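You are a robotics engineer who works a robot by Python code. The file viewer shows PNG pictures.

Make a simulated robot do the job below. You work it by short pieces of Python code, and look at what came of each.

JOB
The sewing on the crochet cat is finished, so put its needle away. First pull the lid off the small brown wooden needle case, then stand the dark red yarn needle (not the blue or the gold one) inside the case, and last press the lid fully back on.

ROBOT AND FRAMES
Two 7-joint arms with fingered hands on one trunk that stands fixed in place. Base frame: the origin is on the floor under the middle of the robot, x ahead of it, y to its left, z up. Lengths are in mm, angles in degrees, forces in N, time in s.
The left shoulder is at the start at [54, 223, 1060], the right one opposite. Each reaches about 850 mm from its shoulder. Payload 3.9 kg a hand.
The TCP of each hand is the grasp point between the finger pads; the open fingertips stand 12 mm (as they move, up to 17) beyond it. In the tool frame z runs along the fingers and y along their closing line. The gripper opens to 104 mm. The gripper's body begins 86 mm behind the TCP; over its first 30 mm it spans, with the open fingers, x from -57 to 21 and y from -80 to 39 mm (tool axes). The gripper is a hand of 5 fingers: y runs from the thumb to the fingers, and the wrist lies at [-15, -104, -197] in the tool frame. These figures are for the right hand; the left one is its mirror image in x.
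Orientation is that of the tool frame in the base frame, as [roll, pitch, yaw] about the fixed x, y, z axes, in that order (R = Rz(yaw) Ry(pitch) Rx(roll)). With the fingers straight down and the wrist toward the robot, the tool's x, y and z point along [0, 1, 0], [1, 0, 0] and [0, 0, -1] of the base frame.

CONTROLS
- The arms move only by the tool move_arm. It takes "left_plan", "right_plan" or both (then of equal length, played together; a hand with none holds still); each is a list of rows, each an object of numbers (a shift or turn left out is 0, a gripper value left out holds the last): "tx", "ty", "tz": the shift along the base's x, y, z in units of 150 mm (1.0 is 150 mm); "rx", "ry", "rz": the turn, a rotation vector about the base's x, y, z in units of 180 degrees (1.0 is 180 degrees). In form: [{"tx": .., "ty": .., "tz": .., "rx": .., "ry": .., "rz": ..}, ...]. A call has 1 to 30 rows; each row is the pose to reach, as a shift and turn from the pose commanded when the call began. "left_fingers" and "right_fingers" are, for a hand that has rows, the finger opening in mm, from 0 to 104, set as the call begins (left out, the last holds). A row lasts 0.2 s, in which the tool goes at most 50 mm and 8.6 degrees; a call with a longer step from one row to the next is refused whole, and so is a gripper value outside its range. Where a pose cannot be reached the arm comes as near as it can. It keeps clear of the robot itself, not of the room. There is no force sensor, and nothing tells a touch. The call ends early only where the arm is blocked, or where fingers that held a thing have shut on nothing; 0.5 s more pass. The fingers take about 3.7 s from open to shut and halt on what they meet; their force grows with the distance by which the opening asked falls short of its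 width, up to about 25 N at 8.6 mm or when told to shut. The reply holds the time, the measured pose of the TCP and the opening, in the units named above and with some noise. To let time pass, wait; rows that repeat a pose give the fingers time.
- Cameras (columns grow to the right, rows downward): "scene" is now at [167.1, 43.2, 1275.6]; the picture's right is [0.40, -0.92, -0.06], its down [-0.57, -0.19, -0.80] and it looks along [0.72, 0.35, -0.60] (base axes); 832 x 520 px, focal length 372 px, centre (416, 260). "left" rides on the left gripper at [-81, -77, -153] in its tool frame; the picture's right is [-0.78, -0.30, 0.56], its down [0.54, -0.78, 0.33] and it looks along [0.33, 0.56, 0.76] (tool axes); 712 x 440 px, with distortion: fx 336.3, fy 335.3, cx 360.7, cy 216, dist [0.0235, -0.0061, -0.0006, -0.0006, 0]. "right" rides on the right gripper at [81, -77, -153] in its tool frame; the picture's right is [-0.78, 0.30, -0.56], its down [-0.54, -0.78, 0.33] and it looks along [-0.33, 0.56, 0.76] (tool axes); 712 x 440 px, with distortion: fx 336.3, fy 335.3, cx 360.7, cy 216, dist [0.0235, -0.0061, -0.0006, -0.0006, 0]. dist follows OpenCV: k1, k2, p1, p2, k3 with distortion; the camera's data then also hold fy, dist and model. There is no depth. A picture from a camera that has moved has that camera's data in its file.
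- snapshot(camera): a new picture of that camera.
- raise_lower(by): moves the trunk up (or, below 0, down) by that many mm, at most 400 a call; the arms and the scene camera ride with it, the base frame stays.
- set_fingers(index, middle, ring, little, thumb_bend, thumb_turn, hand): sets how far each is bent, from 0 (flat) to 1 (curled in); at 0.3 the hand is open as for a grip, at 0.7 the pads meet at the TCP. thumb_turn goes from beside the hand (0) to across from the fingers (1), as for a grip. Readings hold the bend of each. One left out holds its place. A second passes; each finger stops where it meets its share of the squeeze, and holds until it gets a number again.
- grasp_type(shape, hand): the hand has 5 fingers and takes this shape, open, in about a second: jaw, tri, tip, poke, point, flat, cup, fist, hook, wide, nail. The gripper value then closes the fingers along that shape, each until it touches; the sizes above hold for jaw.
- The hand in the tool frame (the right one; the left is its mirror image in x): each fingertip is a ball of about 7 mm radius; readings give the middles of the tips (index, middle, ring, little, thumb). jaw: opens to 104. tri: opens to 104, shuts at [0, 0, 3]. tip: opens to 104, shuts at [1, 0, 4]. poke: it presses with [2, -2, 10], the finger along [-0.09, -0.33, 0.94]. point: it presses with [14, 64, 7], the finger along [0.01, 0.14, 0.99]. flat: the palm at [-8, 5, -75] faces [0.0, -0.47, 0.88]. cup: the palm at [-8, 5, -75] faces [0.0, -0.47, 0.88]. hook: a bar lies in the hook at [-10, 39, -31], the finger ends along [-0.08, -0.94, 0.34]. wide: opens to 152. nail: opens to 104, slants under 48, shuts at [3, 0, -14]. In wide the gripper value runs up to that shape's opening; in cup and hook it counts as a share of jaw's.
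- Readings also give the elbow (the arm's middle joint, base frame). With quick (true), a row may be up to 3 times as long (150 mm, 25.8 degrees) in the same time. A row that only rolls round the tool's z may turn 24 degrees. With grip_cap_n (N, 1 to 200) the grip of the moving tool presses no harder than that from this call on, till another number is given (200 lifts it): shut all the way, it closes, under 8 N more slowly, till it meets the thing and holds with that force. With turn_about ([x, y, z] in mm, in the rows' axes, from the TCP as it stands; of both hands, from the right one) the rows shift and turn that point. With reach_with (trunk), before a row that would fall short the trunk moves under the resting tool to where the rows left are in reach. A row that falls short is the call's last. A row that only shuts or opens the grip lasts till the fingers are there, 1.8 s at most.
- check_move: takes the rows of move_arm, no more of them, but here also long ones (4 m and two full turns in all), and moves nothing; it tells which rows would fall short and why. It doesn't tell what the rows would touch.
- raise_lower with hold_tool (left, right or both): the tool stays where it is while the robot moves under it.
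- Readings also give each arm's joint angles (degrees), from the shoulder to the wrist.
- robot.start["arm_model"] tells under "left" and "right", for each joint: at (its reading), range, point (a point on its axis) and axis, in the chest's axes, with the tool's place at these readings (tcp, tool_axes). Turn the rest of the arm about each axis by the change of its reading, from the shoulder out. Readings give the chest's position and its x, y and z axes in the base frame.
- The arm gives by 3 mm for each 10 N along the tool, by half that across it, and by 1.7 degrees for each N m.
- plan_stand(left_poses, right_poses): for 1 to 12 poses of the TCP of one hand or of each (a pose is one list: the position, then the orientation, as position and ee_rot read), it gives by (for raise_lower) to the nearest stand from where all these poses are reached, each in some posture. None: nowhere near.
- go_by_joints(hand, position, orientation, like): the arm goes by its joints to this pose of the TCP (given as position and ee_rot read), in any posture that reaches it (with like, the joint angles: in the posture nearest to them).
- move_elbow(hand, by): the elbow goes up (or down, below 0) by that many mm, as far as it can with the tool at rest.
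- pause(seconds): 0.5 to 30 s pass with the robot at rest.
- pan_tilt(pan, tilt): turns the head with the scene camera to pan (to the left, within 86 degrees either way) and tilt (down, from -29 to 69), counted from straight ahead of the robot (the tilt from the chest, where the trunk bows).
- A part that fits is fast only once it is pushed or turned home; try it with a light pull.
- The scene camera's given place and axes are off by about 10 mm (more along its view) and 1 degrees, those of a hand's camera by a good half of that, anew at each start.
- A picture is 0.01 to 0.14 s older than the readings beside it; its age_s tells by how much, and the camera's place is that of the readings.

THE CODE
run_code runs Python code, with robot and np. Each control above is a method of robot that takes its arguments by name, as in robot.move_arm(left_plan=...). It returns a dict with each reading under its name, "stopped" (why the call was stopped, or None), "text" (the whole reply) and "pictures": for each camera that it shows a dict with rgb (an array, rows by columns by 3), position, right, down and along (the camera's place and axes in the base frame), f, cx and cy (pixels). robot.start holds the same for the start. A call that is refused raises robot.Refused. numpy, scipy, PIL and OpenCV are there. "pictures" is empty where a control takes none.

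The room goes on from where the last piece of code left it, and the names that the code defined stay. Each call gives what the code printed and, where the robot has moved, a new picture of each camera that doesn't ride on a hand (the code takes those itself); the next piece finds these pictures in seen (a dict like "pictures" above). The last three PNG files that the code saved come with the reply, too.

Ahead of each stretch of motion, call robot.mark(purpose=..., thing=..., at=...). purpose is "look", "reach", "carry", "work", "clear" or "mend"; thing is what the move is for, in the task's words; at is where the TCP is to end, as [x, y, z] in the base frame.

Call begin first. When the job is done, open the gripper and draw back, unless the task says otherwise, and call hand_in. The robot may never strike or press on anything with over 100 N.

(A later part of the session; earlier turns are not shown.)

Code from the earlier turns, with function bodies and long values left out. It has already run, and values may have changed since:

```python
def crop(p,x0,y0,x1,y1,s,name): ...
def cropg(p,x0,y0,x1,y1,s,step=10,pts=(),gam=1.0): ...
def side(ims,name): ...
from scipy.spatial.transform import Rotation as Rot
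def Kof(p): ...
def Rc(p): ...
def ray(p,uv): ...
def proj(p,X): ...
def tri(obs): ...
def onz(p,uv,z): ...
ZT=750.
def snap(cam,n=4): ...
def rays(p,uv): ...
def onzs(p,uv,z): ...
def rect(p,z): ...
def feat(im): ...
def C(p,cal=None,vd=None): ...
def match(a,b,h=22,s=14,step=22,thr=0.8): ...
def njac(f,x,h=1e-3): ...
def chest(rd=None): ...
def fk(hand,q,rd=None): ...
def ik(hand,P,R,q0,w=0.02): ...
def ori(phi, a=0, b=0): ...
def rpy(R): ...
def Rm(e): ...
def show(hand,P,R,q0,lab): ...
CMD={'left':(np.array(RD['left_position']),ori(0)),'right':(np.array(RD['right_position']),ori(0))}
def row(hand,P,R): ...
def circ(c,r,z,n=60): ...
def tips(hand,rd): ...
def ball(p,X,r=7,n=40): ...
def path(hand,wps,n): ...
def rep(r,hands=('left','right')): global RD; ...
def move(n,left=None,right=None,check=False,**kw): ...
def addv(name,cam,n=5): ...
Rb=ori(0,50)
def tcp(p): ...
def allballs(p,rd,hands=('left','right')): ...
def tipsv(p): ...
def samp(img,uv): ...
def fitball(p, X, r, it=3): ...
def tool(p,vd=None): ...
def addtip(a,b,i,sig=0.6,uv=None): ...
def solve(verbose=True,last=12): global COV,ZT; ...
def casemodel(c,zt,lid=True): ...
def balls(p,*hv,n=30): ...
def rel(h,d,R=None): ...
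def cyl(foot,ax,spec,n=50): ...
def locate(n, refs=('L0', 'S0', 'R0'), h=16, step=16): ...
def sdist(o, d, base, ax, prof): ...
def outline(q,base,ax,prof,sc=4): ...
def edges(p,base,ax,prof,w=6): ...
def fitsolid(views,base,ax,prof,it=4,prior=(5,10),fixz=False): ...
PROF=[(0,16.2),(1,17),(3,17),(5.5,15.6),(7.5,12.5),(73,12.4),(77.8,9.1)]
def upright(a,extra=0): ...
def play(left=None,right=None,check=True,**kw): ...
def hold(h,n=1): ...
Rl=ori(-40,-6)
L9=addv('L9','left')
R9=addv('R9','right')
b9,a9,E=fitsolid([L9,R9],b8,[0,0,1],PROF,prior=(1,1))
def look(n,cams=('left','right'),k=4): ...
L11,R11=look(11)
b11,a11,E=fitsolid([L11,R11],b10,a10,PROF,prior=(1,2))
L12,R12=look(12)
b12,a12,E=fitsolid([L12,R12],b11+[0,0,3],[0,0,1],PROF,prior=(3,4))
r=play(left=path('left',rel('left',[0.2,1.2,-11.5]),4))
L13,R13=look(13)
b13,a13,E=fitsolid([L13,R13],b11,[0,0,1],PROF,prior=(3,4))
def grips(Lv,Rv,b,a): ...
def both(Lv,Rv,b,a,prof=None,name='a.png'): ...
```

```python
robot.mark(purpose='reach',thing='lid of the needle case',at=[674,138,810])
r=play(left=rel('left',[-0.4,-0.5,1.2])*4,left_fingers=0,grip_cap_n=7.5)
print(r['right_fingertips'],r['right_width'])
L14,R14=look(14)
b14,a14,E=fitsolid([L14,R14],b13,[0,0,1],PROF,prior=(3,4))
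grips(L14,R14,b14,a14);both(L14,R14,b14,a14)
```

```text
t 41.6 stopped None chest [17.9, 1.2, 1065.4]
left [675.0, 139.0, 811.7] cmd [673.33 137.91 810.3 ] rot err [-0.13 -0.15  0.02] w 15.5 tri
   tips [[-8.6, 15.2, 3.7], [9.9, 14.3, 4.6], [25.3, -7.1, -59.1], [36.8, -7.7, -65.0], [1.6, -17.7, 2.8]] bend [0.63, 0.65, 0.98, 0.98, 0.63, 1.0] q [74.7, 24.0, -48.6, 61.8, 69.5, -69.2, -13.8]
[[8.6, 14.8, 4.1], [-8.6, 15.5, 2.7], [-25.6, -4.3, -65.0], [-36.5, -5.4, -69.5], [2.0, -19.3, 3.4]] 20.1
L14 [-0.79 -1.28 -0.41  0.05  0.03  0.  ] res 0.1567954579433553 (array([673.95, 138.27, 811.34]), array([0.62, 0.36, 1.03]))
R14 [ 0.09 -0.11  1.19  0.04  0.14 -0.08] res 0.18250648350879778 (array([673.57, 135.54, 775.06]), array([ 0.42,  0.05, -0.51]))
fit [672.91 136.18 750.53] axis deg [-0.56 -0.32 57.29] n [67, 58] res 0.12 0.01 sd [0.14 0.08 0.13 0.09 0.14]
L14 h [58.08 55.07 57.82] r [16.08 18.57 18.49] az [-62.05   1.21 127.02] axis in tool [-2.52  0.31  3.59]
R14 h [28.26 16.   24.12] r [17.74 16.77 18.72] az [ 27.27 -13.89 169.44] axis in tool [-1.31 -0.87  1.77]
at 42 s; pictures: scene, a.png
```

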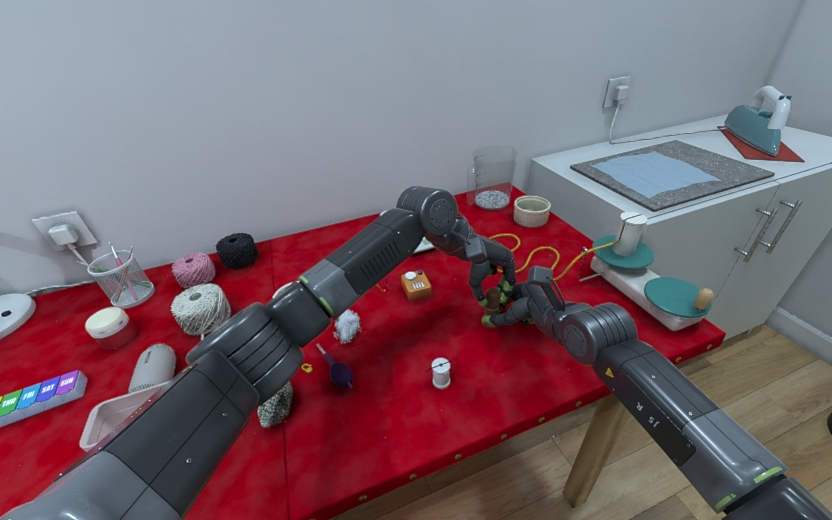

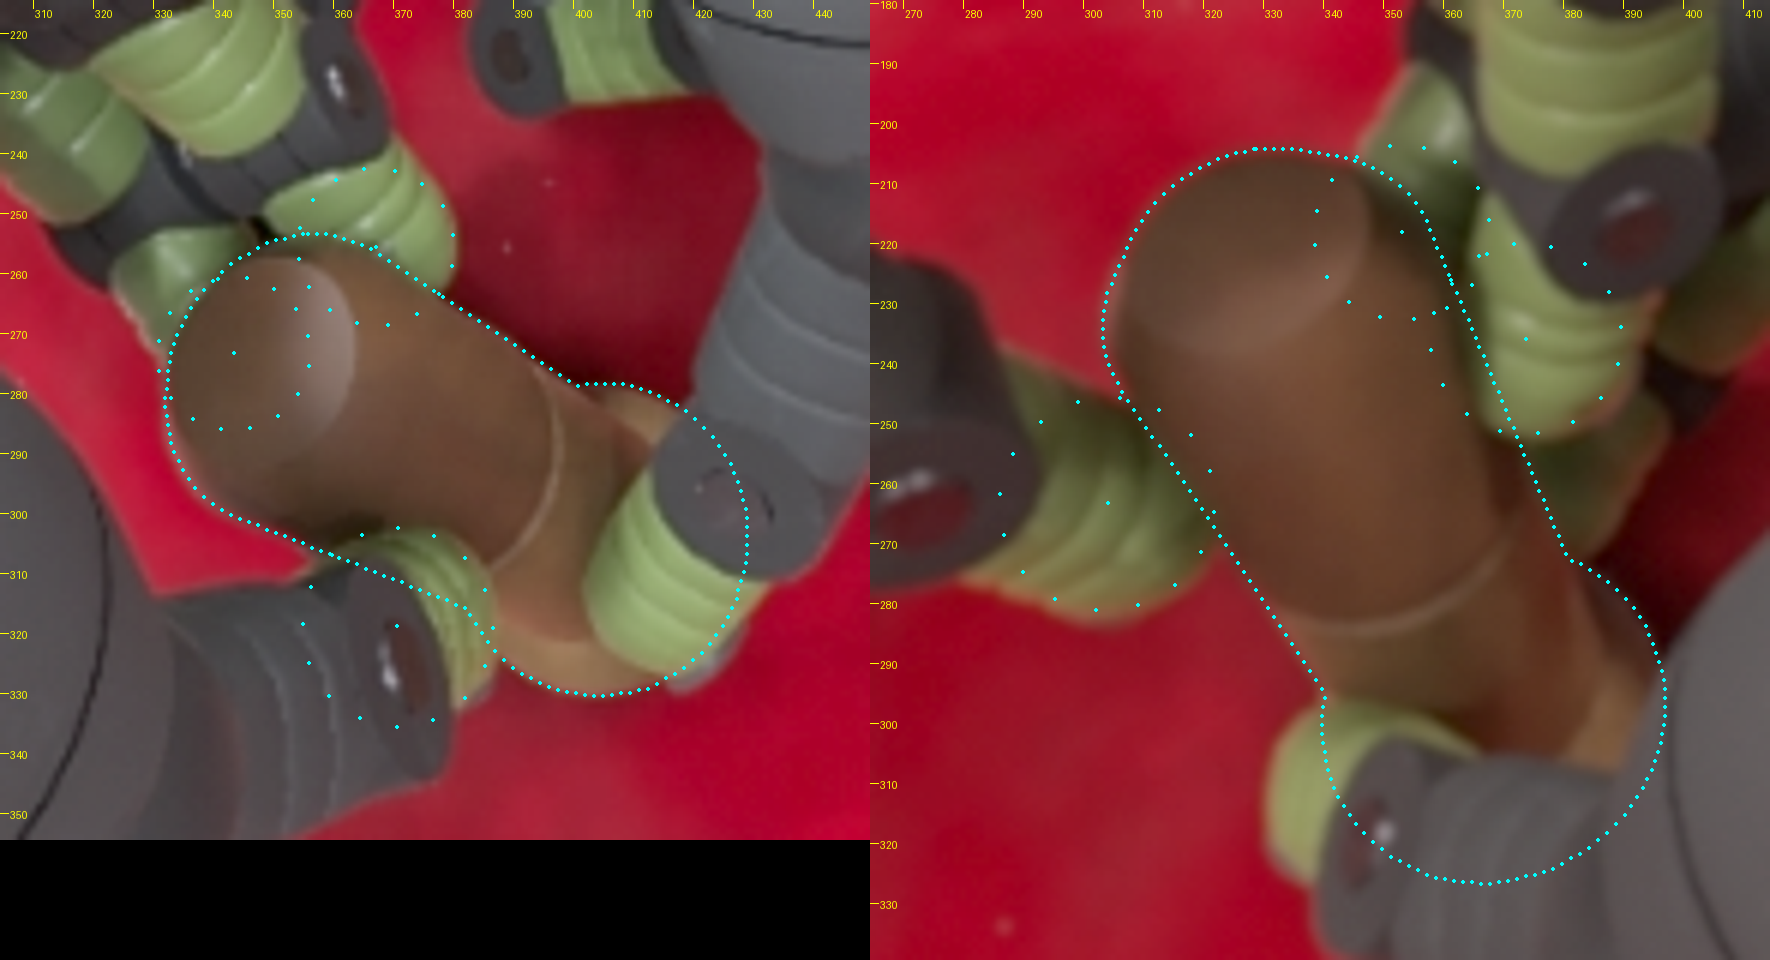

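```python
robot.mark(purpose='mend',thing='lid of the needle case',at=[672.4,137.2,812])
r=play(left=path('left',rel('left',[-1.2,-0.9,1.7]),2),left_fingers=27)
print(r['right_fingertips'],r['right_width'])
L15,R15=look(15)
b15,a15,E=fitsolid([L15,R15],b13,[0,0,1],PROF,prior=(3,4))
grips(L15,R15,b15,a15);both(L15,R15,b15,a15)
```

```text
t 42.6 stopped None chest [17.9, 1.2, 1065.4]
left [673.3, 136.9, 810.9] cmd [672.13 137.01 812.  ] rot err [0.14 0.01 0.19] w 23.0 tri
   tips [[-8.6, 19.5, 5.9], [9.4, 17.9, 2.7], [25.3, -7.1, -59.1], [36.8, -7.7, -65.0], [1.3, -22.2, 2.9]] bend [0.59, 0.62, 0.98, 0.99, 0.6, 1.0] q [74.5, 24.2, -48.7, 62.6, 69.2, -69.4, -13.2]
[[8.7, 14.3, 3.7], [-8.6, 15.5, 2.7], [-25.9, -3.8, -63.5], [-36.5, -6.3, -68.8], [2.0, -19.3, 3.4]] 20.4
L15 [-1.03 -0.51 -1.07  0.06 -0.02  0.05] res 0.17733101604471402 (array([671.83, 137.46, 811.38]), array([-0.31,  0.45, -0.62]))
R15 [ 0.81  0.21 -0.57  0.03 -0.04  0.01] res 0.19375834736788308 (array([673.91, 134.75, 775.3 ]), array([ 0.76, -0.74, -0.27]))
fit [673.47 135.88 750.38] axis deg [-0.79 -1.47 57.27] n [69, 79] res 0.1 0.01 sd [0.15 0.09 0.14 0.1  0.16]
L15 h [56.38 57.16 57.75] r [18.45 18.76 24.97] az [-63.59  -4.56 133.63] axis in tool [-1.45  2.61  3.51]
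R15 h [28.8  16.42 24.53] r [17.15 16.66 18.83] az [ 27.67 -14.56 169.36] axis in tool [-1.33 -0.75  1.8 ]
at 43 s; pictures: scene, a.png
```

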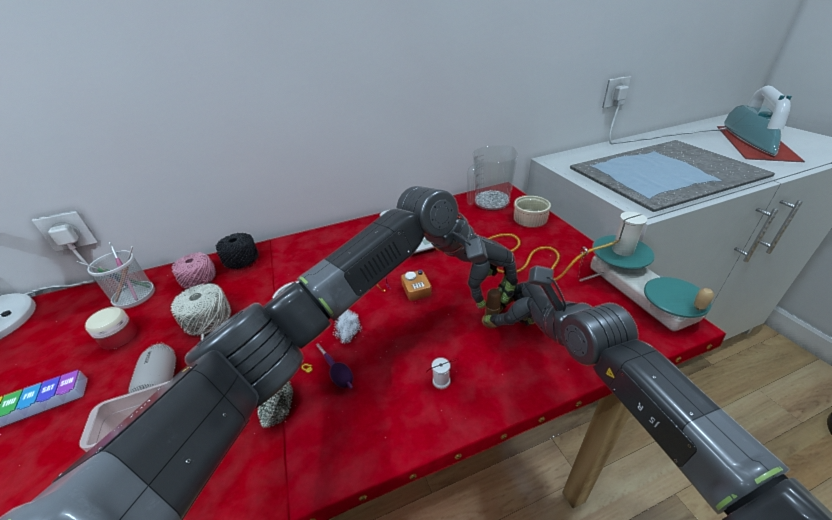

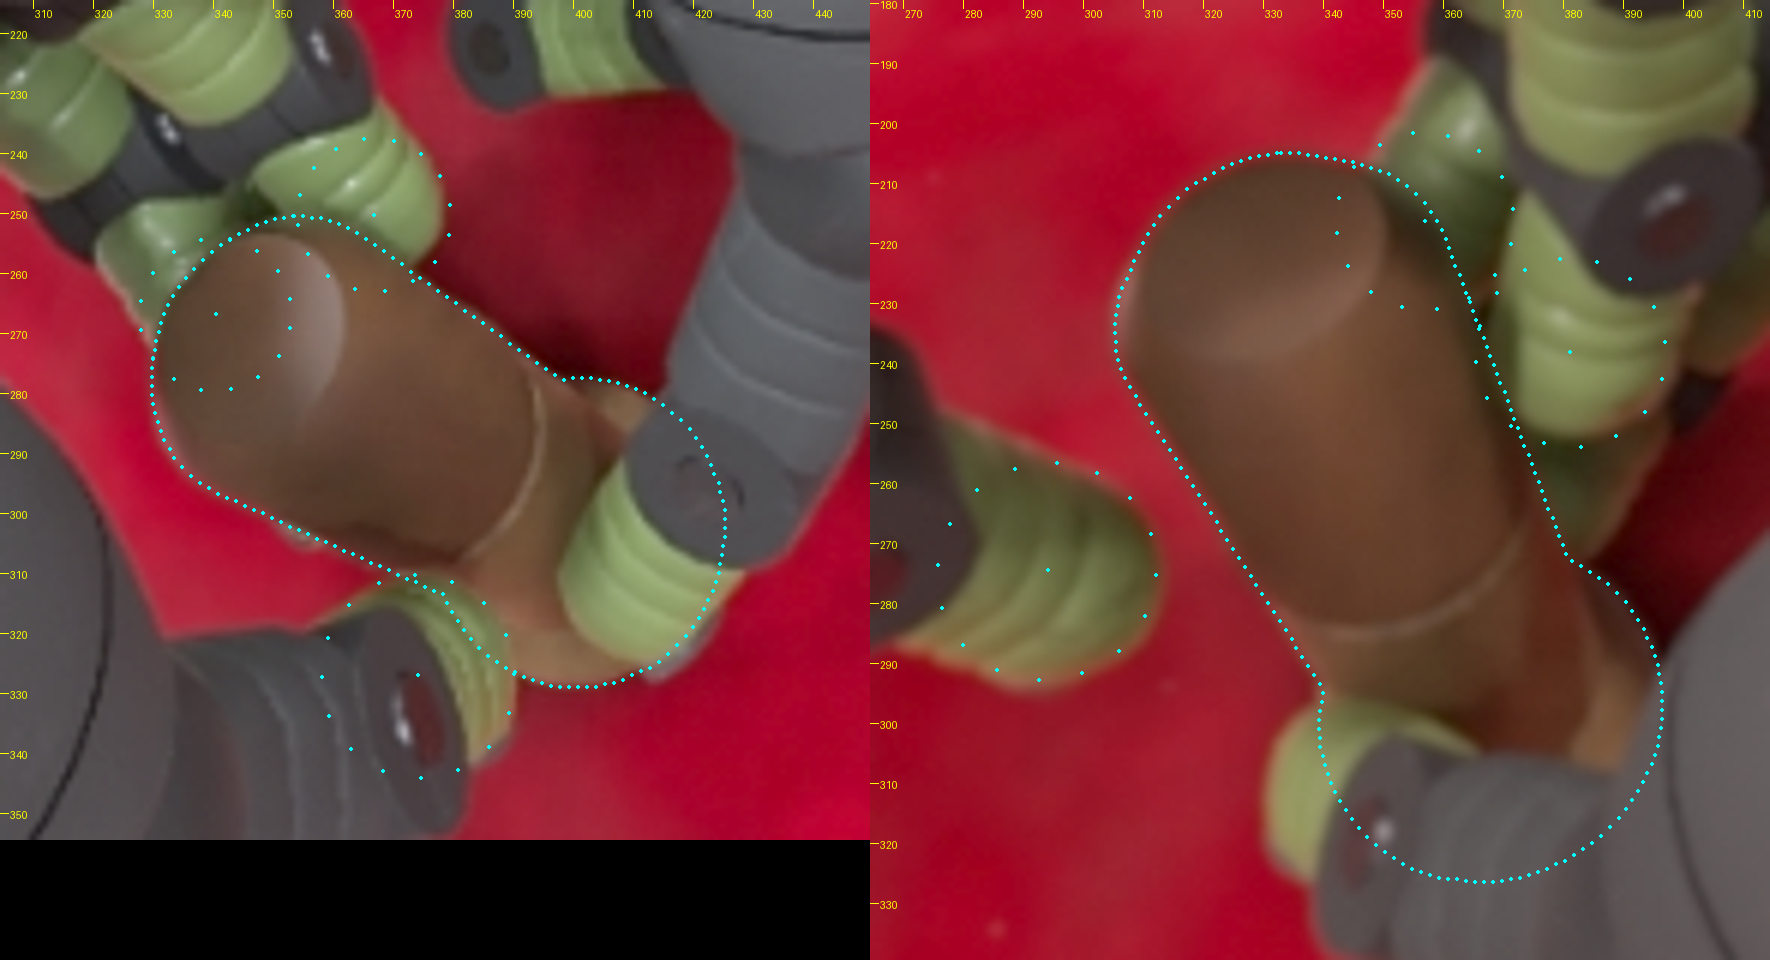

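```python
Rb2=Rot.from_rotvec([0,np.radians(-11),0]).as_matrix()@ori(0,56)
TG=np.array([[9,16.5,4.2],[-8.8,16.5,3.8],[0.3,-18,2.6]])@Rb2.T
cen=0.5*(TG[2]+0.5*(TG[0]+TG[1]));print(TG,cen)
CC=np.array([673.5,135.9])
pb2=np.r_[CC-cen[:2]-[0.9,0],ZT+13.8-0.5*(TG[1,2]+TG[2,2])];print(pb2,(pb2+TG)[:,2]-ZT)
pl=np.r_[CC,ZT+60.5]-Rl@[0.2,0.9,3.3]
CMD['left']=(CMD['left'][0]+[0,0.1,-0.6],Rl);CMD['right']=(CMD['right'][0]+[0.6,-0.4,-0.1],Rb)
robot.mark(purpose='mend',thing='needle case',at=[float(v) for v in pb2])
r=play(left=path('left',[(pl,Rl)],4),right=hold('right',3)+path('right',[(pb2,Rb2)],5),left_fingers=30,right_fingers=33)
L16,R16=look(16)
b16,a16,E=fitsolid([L16,R16],b13,[0,0,1],PROF,prior=(3,4))
grips(L16,R16,b16,a16);both(L16,R16,b16,a16)
cropg(L16,280,130,520,370,4,20,gam=.7).save('b.png')
```

```text
[[ 15.22   8.51   8.17]
 [ 17.99  -1.77  -6.1 ]
 [-17.44   2.32  -4.62]] [-0.42  2.85 -1.79]
[673.02 133.05 769.04] [27.33 13.06 14.54]
t 45.5 stopped None chest [17.9, 1.1, 1065.4]
left [673.3, 137.4, 812.4] cmd [672.9  136.59 813.69] rot err [0.06 0.08 0.09] w 28.4 tri
   tips [[-8.9, 21.7, 4.7], [7.4, 22.4, 4.5], [25.0, -6.2, -56.2], [36.9, -7.9, -62.5], [-0.3, -22.8, 3.1]] bend [0.58, 0.59, 0.95, 0.96, 0.59, 1.0] q [74.8, 24.0, -48.7, 62.1, 69.4, -69.6, -13.4]
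right [672.9, 133.6, 768.6] cmd [673.02 133.05 769.04] rot err [-0.12  0.19  0.1 ] w 33.7 tri
   tips [[7.6, 24.6, 4.0], [-9.0, 24.0, 3.9], [-25.3, -7.4, -55.0], [-35.2, -8.0, -61.8], [0.0, -24.8, 3.0]] bend [0.57, 0.58, 0.95, 0.96, 0.57, 1.0] q [61.4, 5.4, -60.0, 58.7, -131.3, 17.9, -123.9]
L16 [-0.32  0.4  -2.09  0.04  0.01  0.01] res 0.10590624137418317 (array([672.82, 136.95, 813.13]), array([-0.08,  0.36, -0.56]))
R16 [ 0.1   1.28  0.45  0.06  0.11 -0.1 ] res 0.19473944777986077 (array([672.85, 133.13, 768.49]), array([-0.16,  0.08, -0.56]))
fit [674.11 134.86 750.07] axis deg [-0.16 -0.16 57.3 ] n [97, 109] res 0.09 0.01 sd [0.08 0.06 0.08 0.07 0.09]
L16 h [59.36 57.79 60.  ] r [21.1  21.58 25.12] az [-63.27 -18.56 139.1 ] axis in tool [-0.66  2.31  3.37]
R16 h [26.91 13.37 12.21] r [23.01 24.41 25.29] az [ 14.91  -8.26 178.19] axis in tool [-0.73  0.85  2.52]
at 46 s; pictures: scene, a.png, b.png
```

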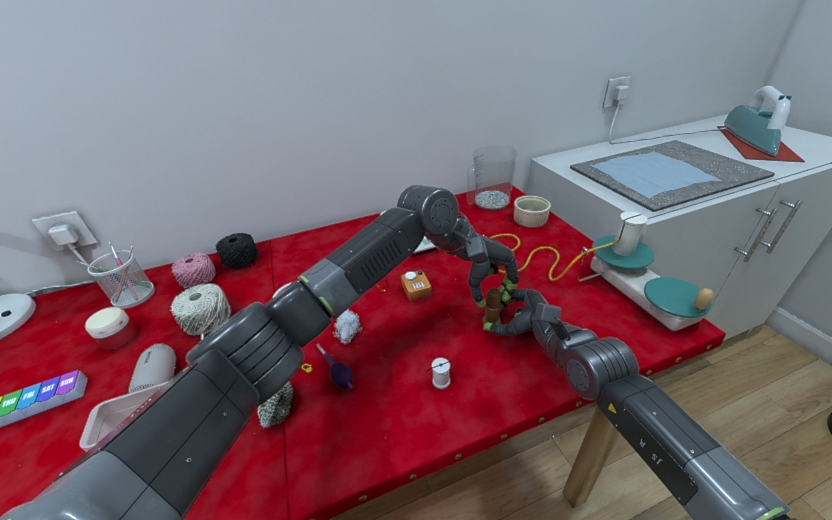

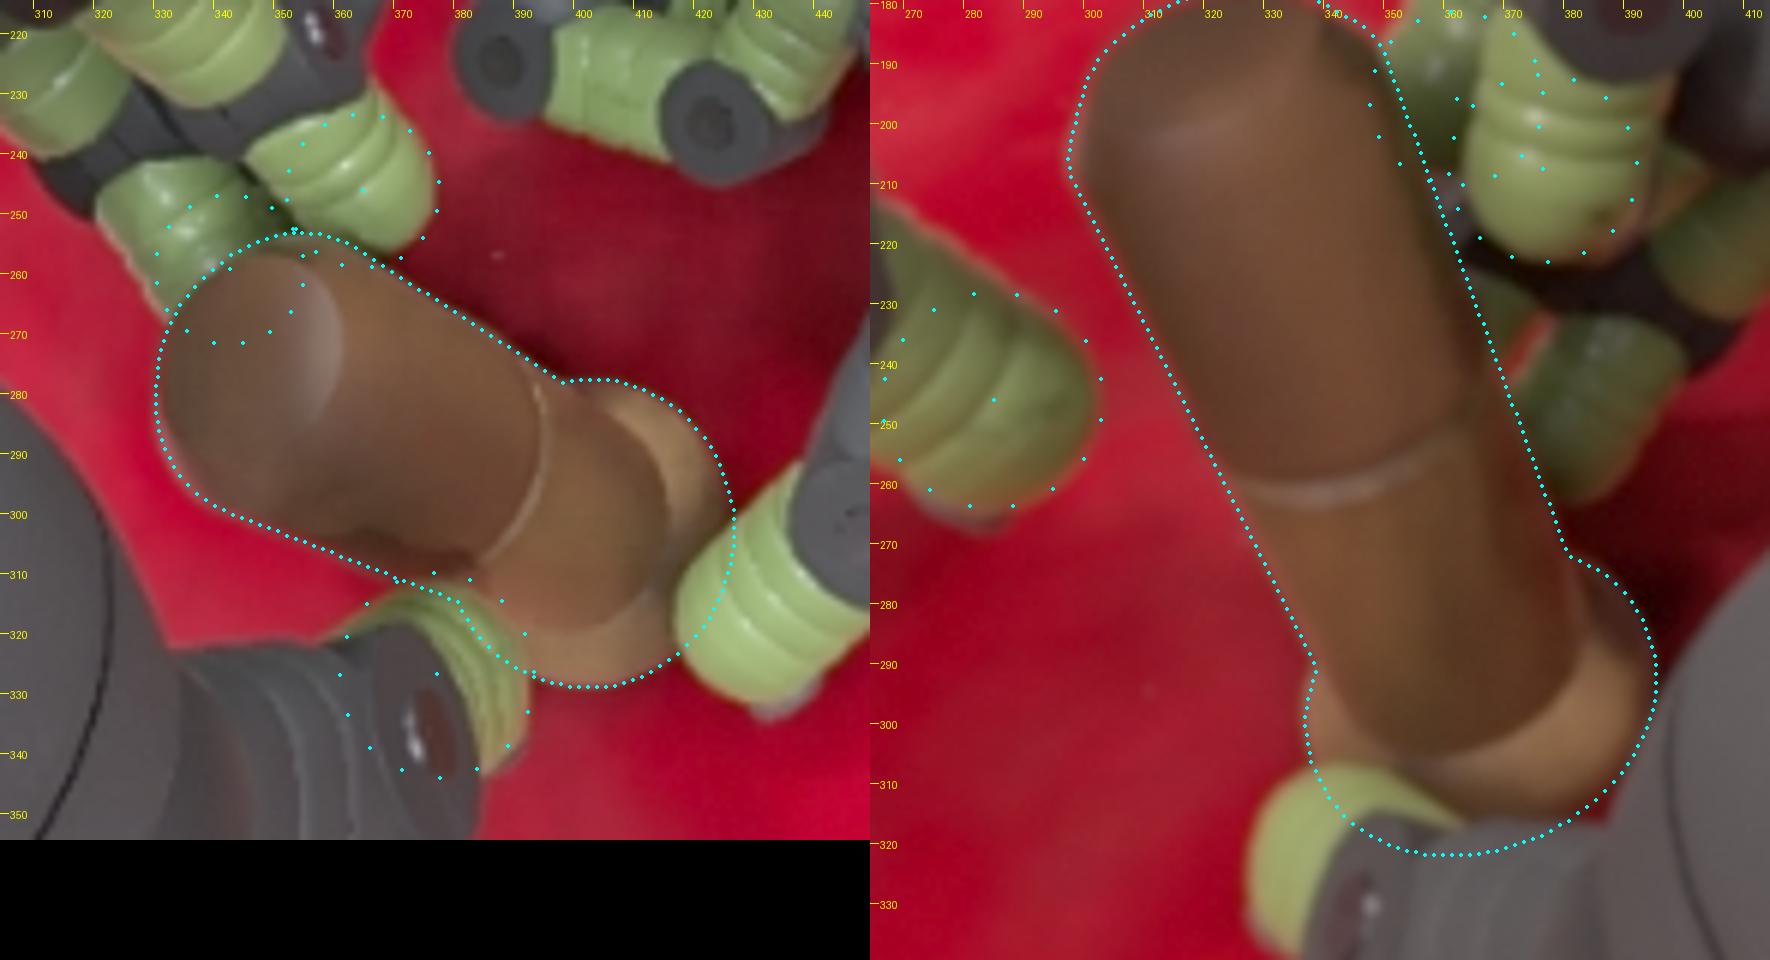

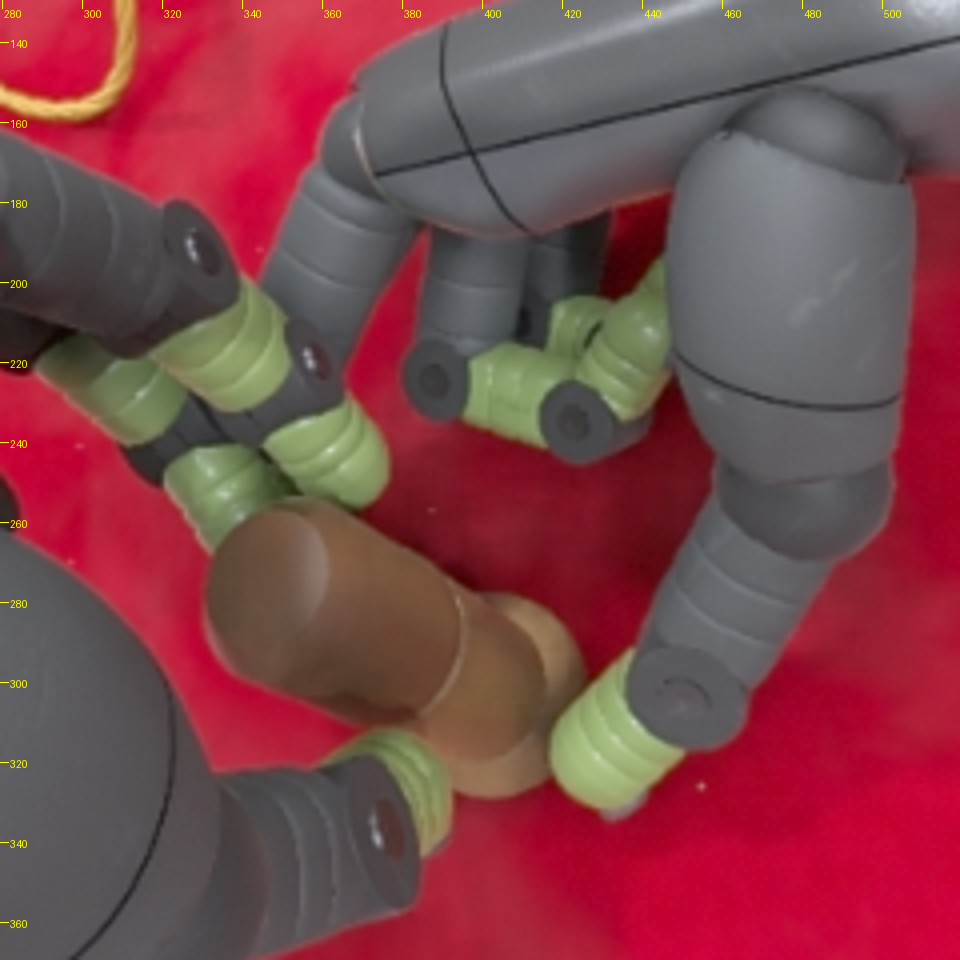

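```python
robot.mark(purpose='reach',thing='needle case and its lid',at=[673.3,135.5,813])
r=play(left=rel('left',[0.45,-1.3,0])*6,right=rel('right',[0.2,-0.9,0.7])*6,left_fingers=0,right_fingers=0,grip_cap_n=7.5)
L17,R17=look(17)
b17,a17,E=fitsolid([L17,R17],b16,[0,0,1],PROF,prior=(3,4))
def both(Lv,Rv,b,a,prof=None,name='a.png'):
    prof=prof or PROF
    side([cropg(Lv,305,205,450,355,6,pts=np.vstack([outline(C(Lv),b,a,prof)[0],balls(Lv,Lv,n=16)]),gam=.7),cropg(Rv,265,160,415,340,6,pts=np.vstack([outline(C(Rv),b,a,prof)[0],balls(Rv,Lv,n=16)]),gam=.7)],name)
grips(L17,R17,b17,a17);both(L17,R17,b17,a17)
```

```text
t 47.2 stopped None chest [18.5, 0.2, 1064.3]
left [673.0, 134.9, 812.3] cmd [673.35 135.29 813.69] rot err [0.06 0.08 0.09] w 18.5 tri
   tips [[-7.8, 14.9, 3.7], [8.7, 13.7, 3.7], [24.0, -7.2, -62.7], [36.4, -8.1, -66.5], [0.3, -18.7, 2.5]] bend [0.63, 0.65, 1.0, 1.0, 0.62, 1.0] q [75.0, 23.7, -48.7, 61.9, 69.2, -69.5, -13.4]
right [672.8, 130.6, 767.7] cmd [673.22 132.15 769.74] rot err [-0.25  0.27 -0.13] w 19.4 tri
   tips [[9.5, 17.3, 3.9], [-7.4, 15.9, 3.9], [-23.9, -6.6, -60.5], [-36.4, -7.4, -67.0], [-0.2, -18.2, 2.9]] bend [0.62, 0.63, 0.99, 1.0, 0.62, 1.0] q [61.4, 5.6, -60.0, 58.9, -131.2, 18.1, -123.8]
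L17 [-0.23  0.45  0.29  0.    0.01 -0.01] res 0.12692549776134252 (array([673.55, 134.73, 813.65]), array([ 0.19, -0.56, -0.04]))
R17 [ 0.65  0.73 -0.63  0.06  0.09 -0.06] res 0.18237530383547818 (array([672.83, 132.09, 768.46]), array([-0.38, -0.06, -1.28]))
fit [673.57 133.71 750.12] axis deg [-0.77 -0.2  57.29] n [76, 79] res 0.12 0.04 sd [0.11 0.06 0.09 0.07 0.1 ]
L17 h [60.65 58.74 61.11] r [16.17 16.63 18.93] az [-64.46  -4.35 135.46] axis in tool [-1.09  0.18  3.43]
R17 h [26.88 12.89 13.45] r [17.1  16.79 18.12] az [ 24.29  -8.57 177.73] axis in tool [-0.68  0.17  2.35]
at 47 s; pictures: scene, a.png
```

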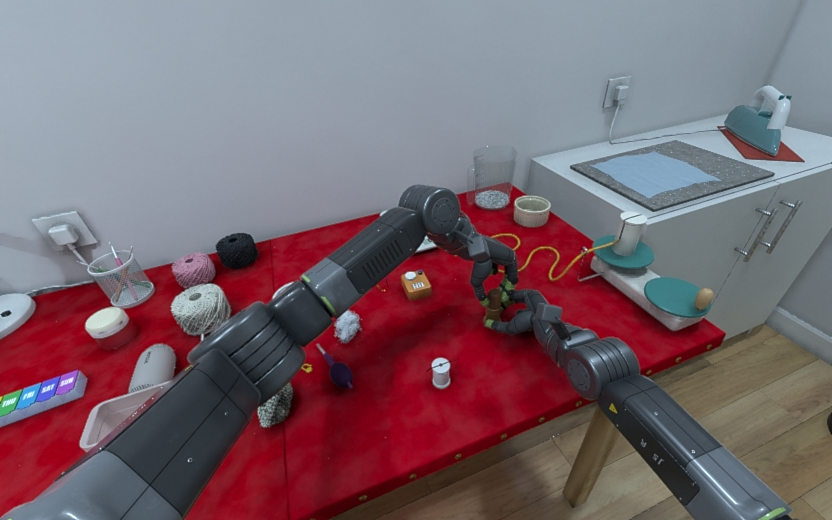

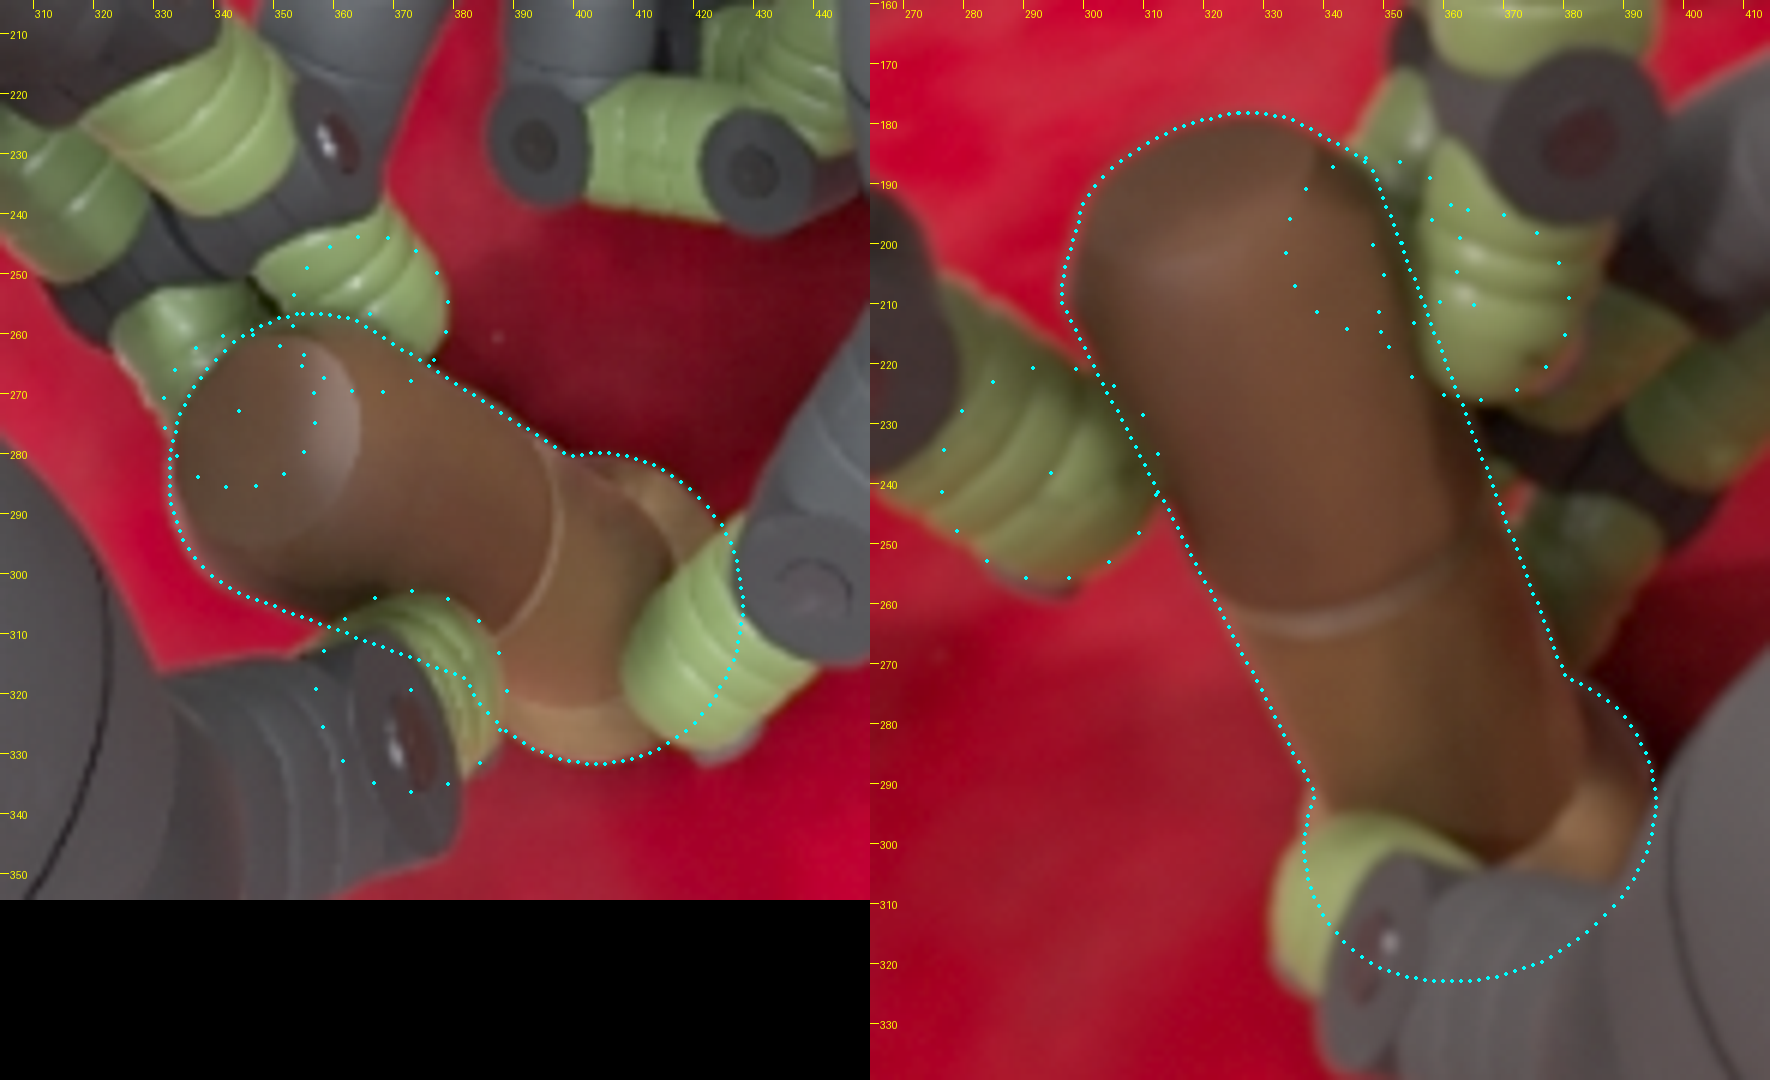

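```python
r=play(left=hold('left',3),left_fingers=0,grip_cap_n=13)
print(r['right_fingertips'],r['right_width'])
L18,R18=look(18)
b18,a18,E=fitsolid([L18,R18],b17,[0,0,1],PROF,prior=(3,4))
grips(L18,R18,b18,a18);both(L18,R18,b18,a18)
```

```text
t 48.4 stopped None chest [18.4, 0.2, 1064.3]
left [673.1, 134.9, 812.3] cmd [673.35 135.29 813.69] rot err [0.06 0.08 0.09] w 16.6 tri
   tips [[-10.1, 14.9, 4.5], [7.6, 13.8, 3.5], [25.1, -4.3, -66.2], [37.1, -6.1, -70.7], [-0.1, -17.4, 3.0]] bend [0.64, 0.65, 1.0, 1.0, 0.62, 1.0] q [75.0, 23.7, -48.7, 61.8, 69.3, -69.5, -13.4]
[[8.3, 16.5, 4.1], [-9.2, 16.0, 4.5], [-24.6, -4.7, -65.3], [-37.7, -6.0, -70.0], [-0.2, -18.2, 2.9]] 21.0
L18 [-0.32  0.47  0.21  0.01  0.   -0.  ] res 0.12468630212122796 (array([673.54, 134.75, 813.74]), array([ 0.19, -0.54,  0.05]))
R18 [ 0.62  0.78 -0.67  0.06  0.1  -0.06] res 0.1808222453287903 (array([672.77, 132.27, 768.52]), array([-0.45,  0.11, -1.22]))
fit [673.29 133.29 750.05] axis deg [-0.66  0.12 57.29] n [76, 76] res 0.1 0.02 sd [0.11 0.06 0.09 0.08 0.11]
L18 h [60.21 59.24 60.85] r [17.24 16.26 17.57] az [-71.04  -7.17 136.02] axis in tool [-1.28  0.13  3.44]
R18 h [25.85 11.26 13.54] r [16.67 17.38 17.97] az [ 24.73  -8.24 176.04] axis in tool [-0.93 -0.01  1.91]
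at 48 s; pictures: scene, a.png
```

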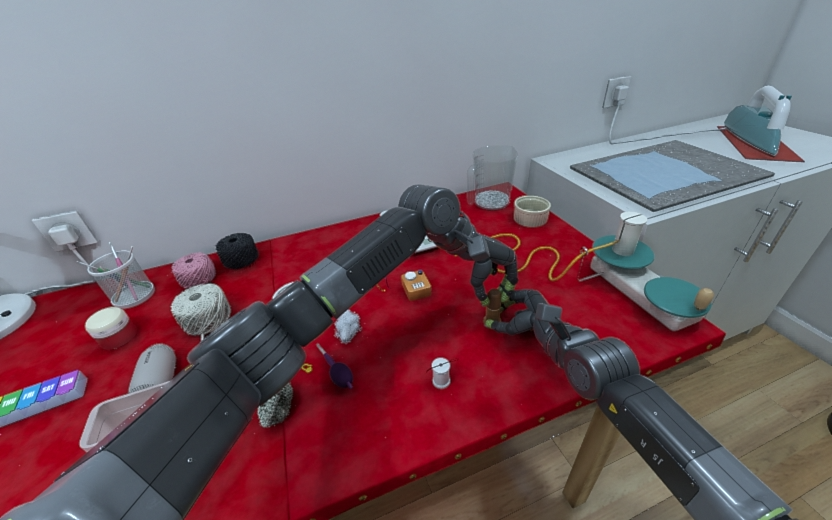

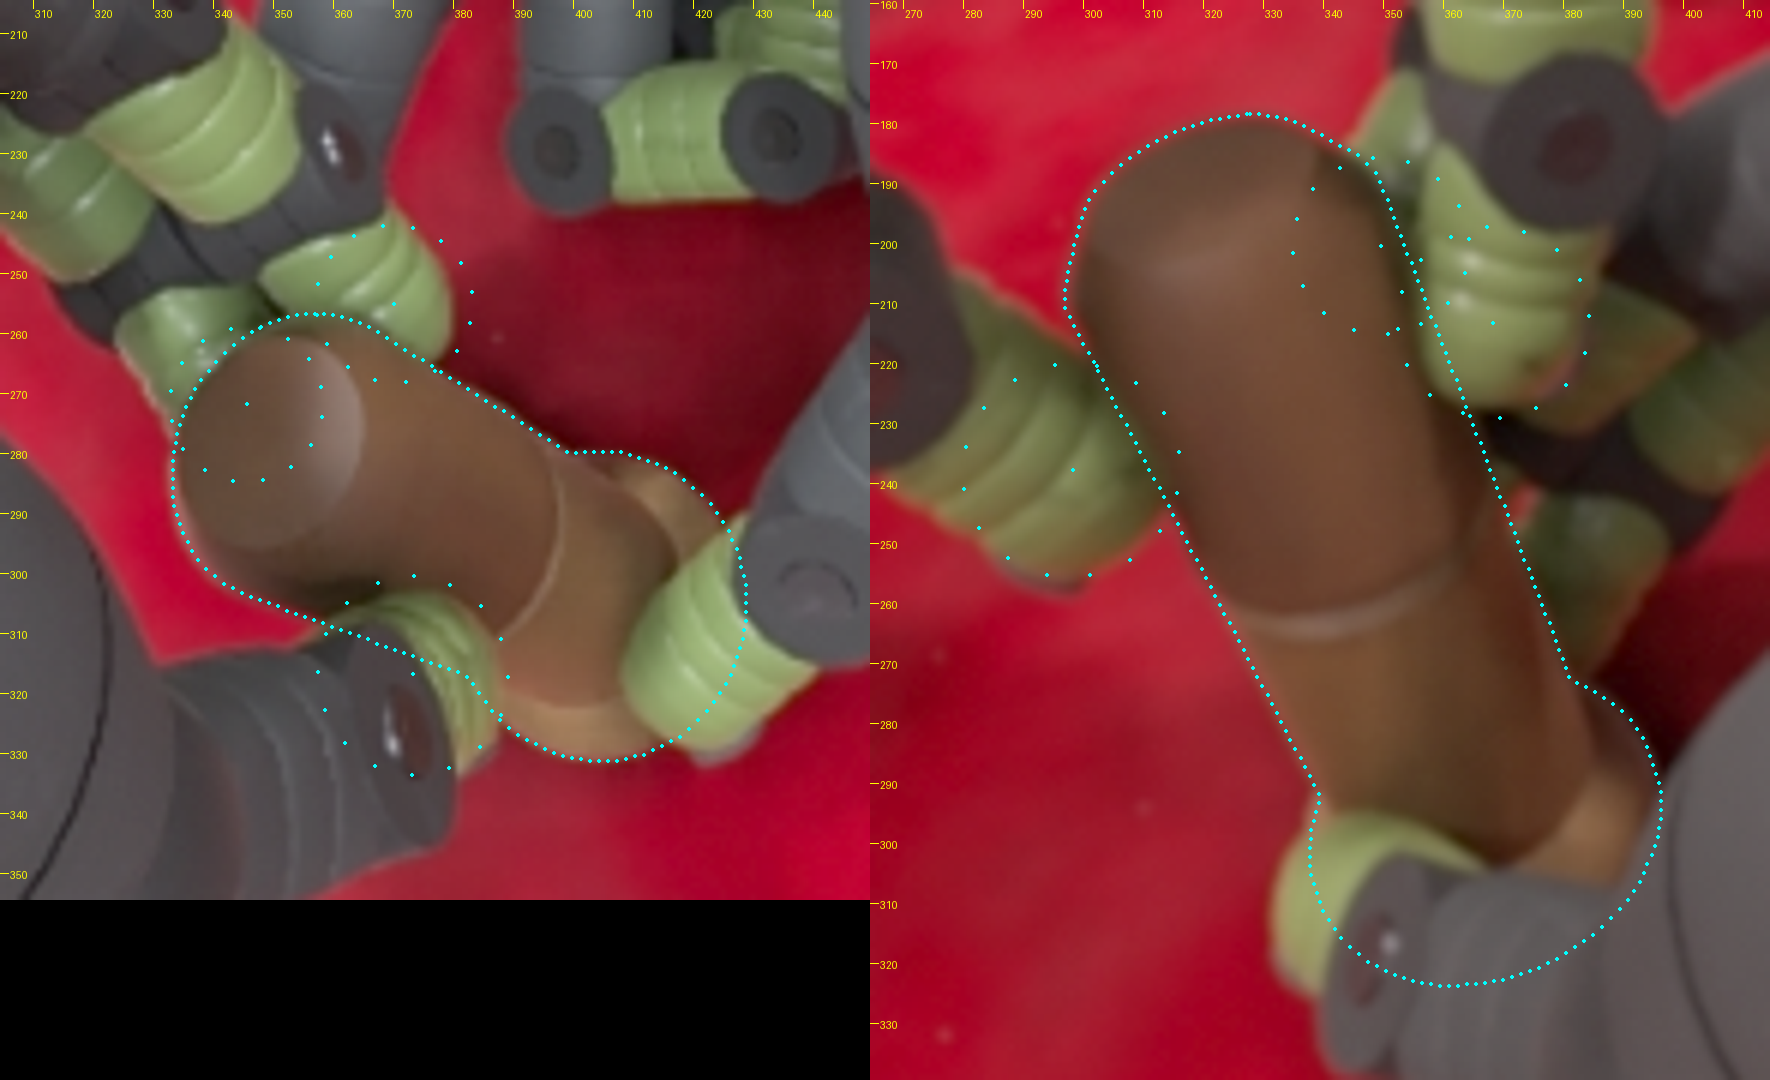

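```python
LID0=CMD['left']
robot.mark(purpose='work',thing='lid of the needle case',at=[float(v) for v in CMD['left'][0]+[0,0,40]])
r=play(left=path('left',rel('left',[0,0,8]),6),grip_cap_n=15)
print(r['right_fingertips'],r['right_width'])
L19,R19=look(19)
b19,a19,E=fitsolid([L19,R19],b18+[0,0,1],[0,0,1],PROF,prior=(3,4))
grips(L19,R19,b19,a19);both(L19,R19,b19,a19)
```

```text
t 50.1 stopped None chest [18.4, 0.2, 1064.3]
left [673.1, 134.4, 821.7] cmd [673.35 135.29 821.69] rot err [0.06 0.08 0.09] w 15.9 tri
   tips [[-8.2, 15.4, 3.7], [8.9, 13.2, 4.0], [25.1, -4.3, -66.2], [37.1, -6.1, -70.7], [-0.6, -17.1, 3.2]] bend [0.64, 0.65, 1.0, 1.0, 0.63, 1.0] q [75.5, 23.9, -48.5, 62.7, 69.3, -70.4, -12.6]
[[8.3, 16.5, 4.1], [-9.2, 16.0, 4.5], [-24.6, -4.7, -65.3], [-37.7, -6.0, -70.0], [-0.2, -18.2, 2.9]] 21.2
L19 [-0.75 -1.07 -0.99  0.14  0.05 -0.02] res 0.15079664293914077 (array([672.17, 134.44, 822.34]), array([-1.18, -0.85,  0.65]))
R19 [ 1.17 -0.5  -0.21  0.03  0.11  0.05] res 0.21228949294121763 (array([673.23, 131.62, 768.65]), array([ 0.01, -0.53, -1.09]))
fit [674.61 131.51 758.45] axis deg [-2.56  1.31 57.22] n [72, 86] res 0.21 0.06 sd [0.12 0.09 0.08 0.09 0.12]
L19 h [60.54 58.37 61.68] r [16.3  15.72 17.86] az [-66.21  -1.6  138.62] axis in tool [-1.    0.78  3.38]
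R19 h [17.32  2.46  5.94] r [16.66 16.41 18.83] az [ 27.73  -4.81 173.09] axis in tool [-1.51  0.67  1.13]
at 50 s; pictures: scene, a.png
```

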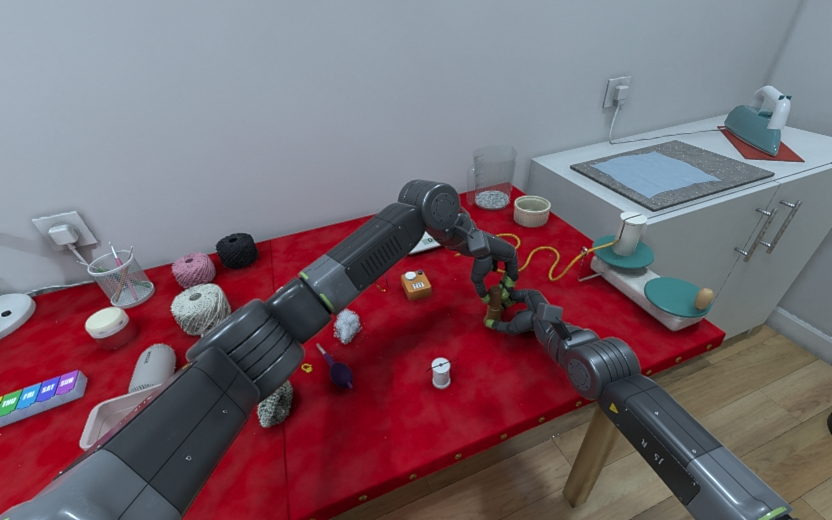

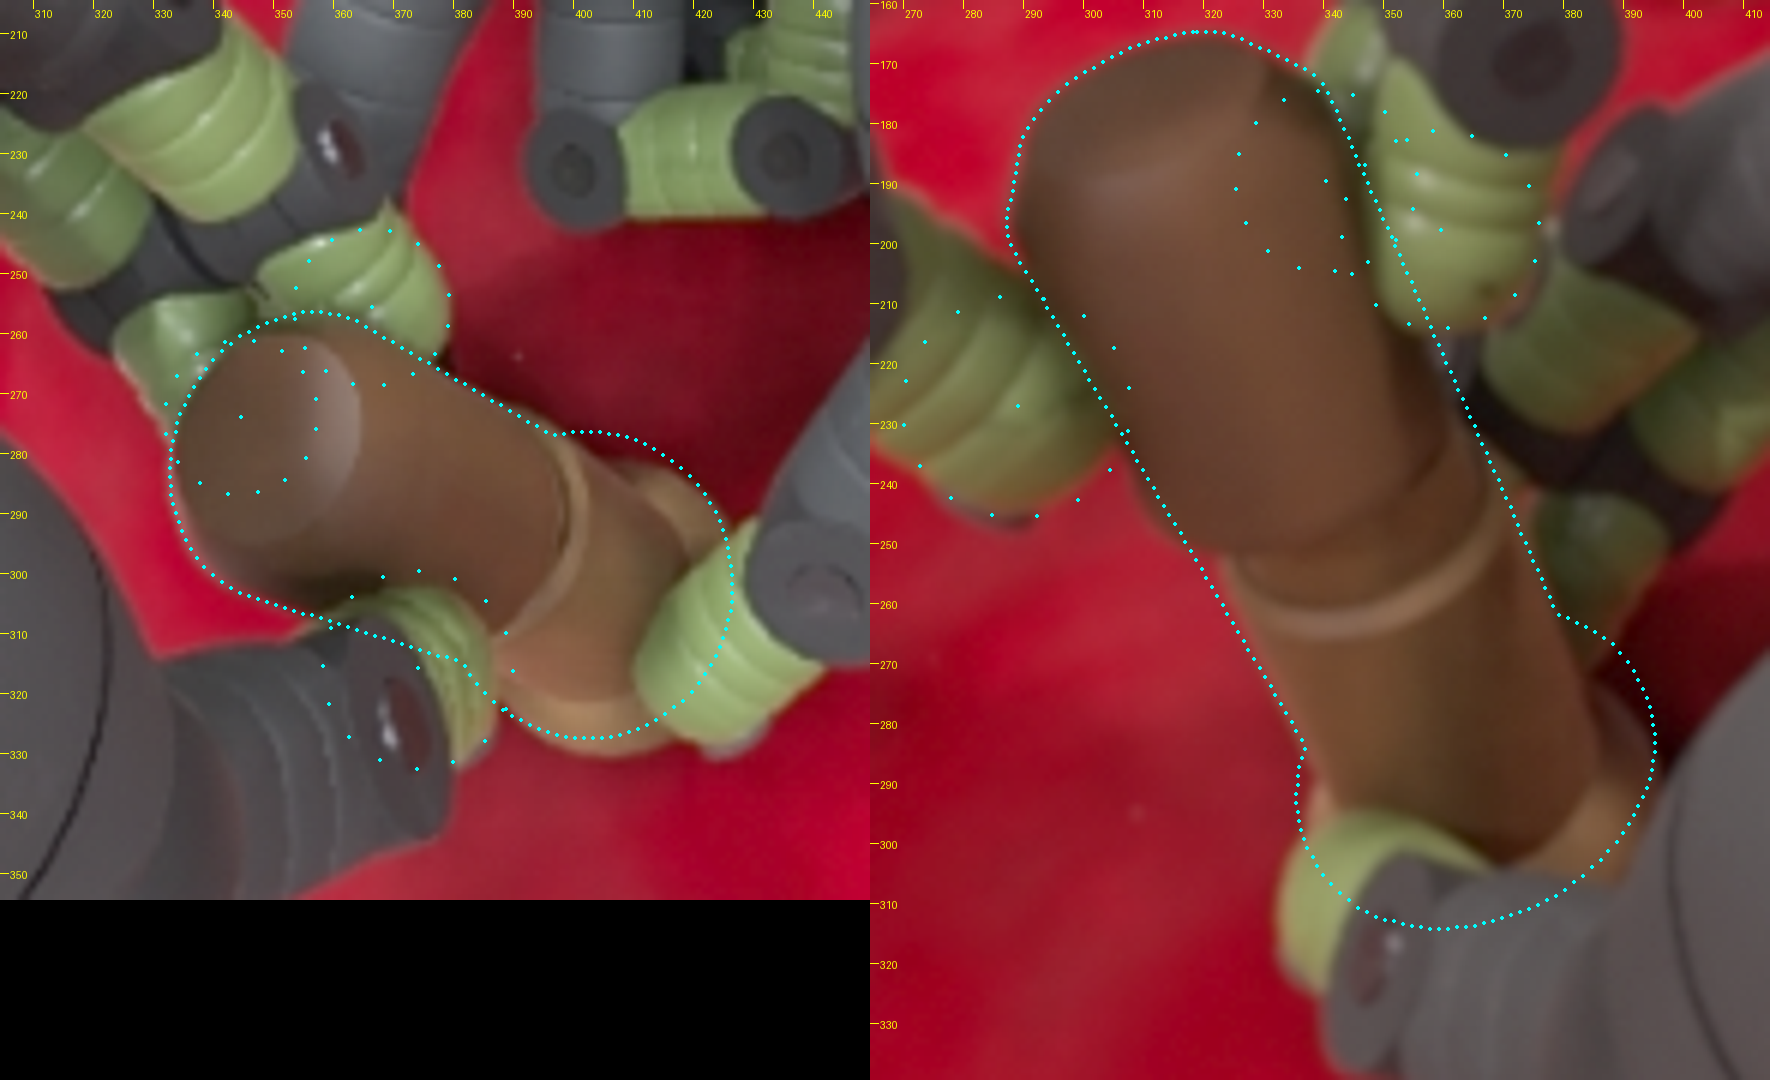

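```python
r=play(left=path('left',[(CMD['left'][0]+[0,0,22],Rl),(CMD['left'][0]+[0,12,48],Rl)],8),grip_cap_n=9)
print(r['right_fingertips'],r['right_width'])
L20,R20=look(20)
side([cropg(L20,305,205,480,355,6,gam=.7),cropg(R20,200,80,415,340,4,gam=.7)],'a.png')
```

```text
t 52.8 stopped None chest [18.4, 0.3, 1064.3]
left [673.2, 146.3, 868.6] cmd [673.35 147.29 869.69] rot err [0.06 0.08 0.09] w 16.8 tri
   tips [[-9.8, 13.8, 3.7], [7.9, 14.2, 4.2], [25.1, -4.3, -66.2], [37.1, -6.1, -70.7], [0.4, -19.0, 2.7]] bend [0.64, 0.65, 1.0, 1.0, 0.62, 1.0] q [79.7, 24.8, -47.0, 63.0, 70.6, -75.4, -12.0]
[[8.3, 16.5, 4.1], [-9.2, 16.0, 4.5], [-24.6, -4.7, -65.3], [-37.7, -6.0, -70.0], [-0.2, -18.2, 2.9]] 21.2
L20 [-0.26  0.13 -0.34  0.13  0.07  0.02] res 0.15035215671682986 (array([672.82, 146.2 , 869.52]), array([-0.53, -1.09, -0.16]))
R20 [ 1.3  -0.56 -0.39  0.02  0.12  0.06] res 0.18395486392781216 (array([673.12, 131.79, 769.04]), array([-0.09, -0.36, -0.7 ]))
at 53 s; pictures: scene, a.png
```

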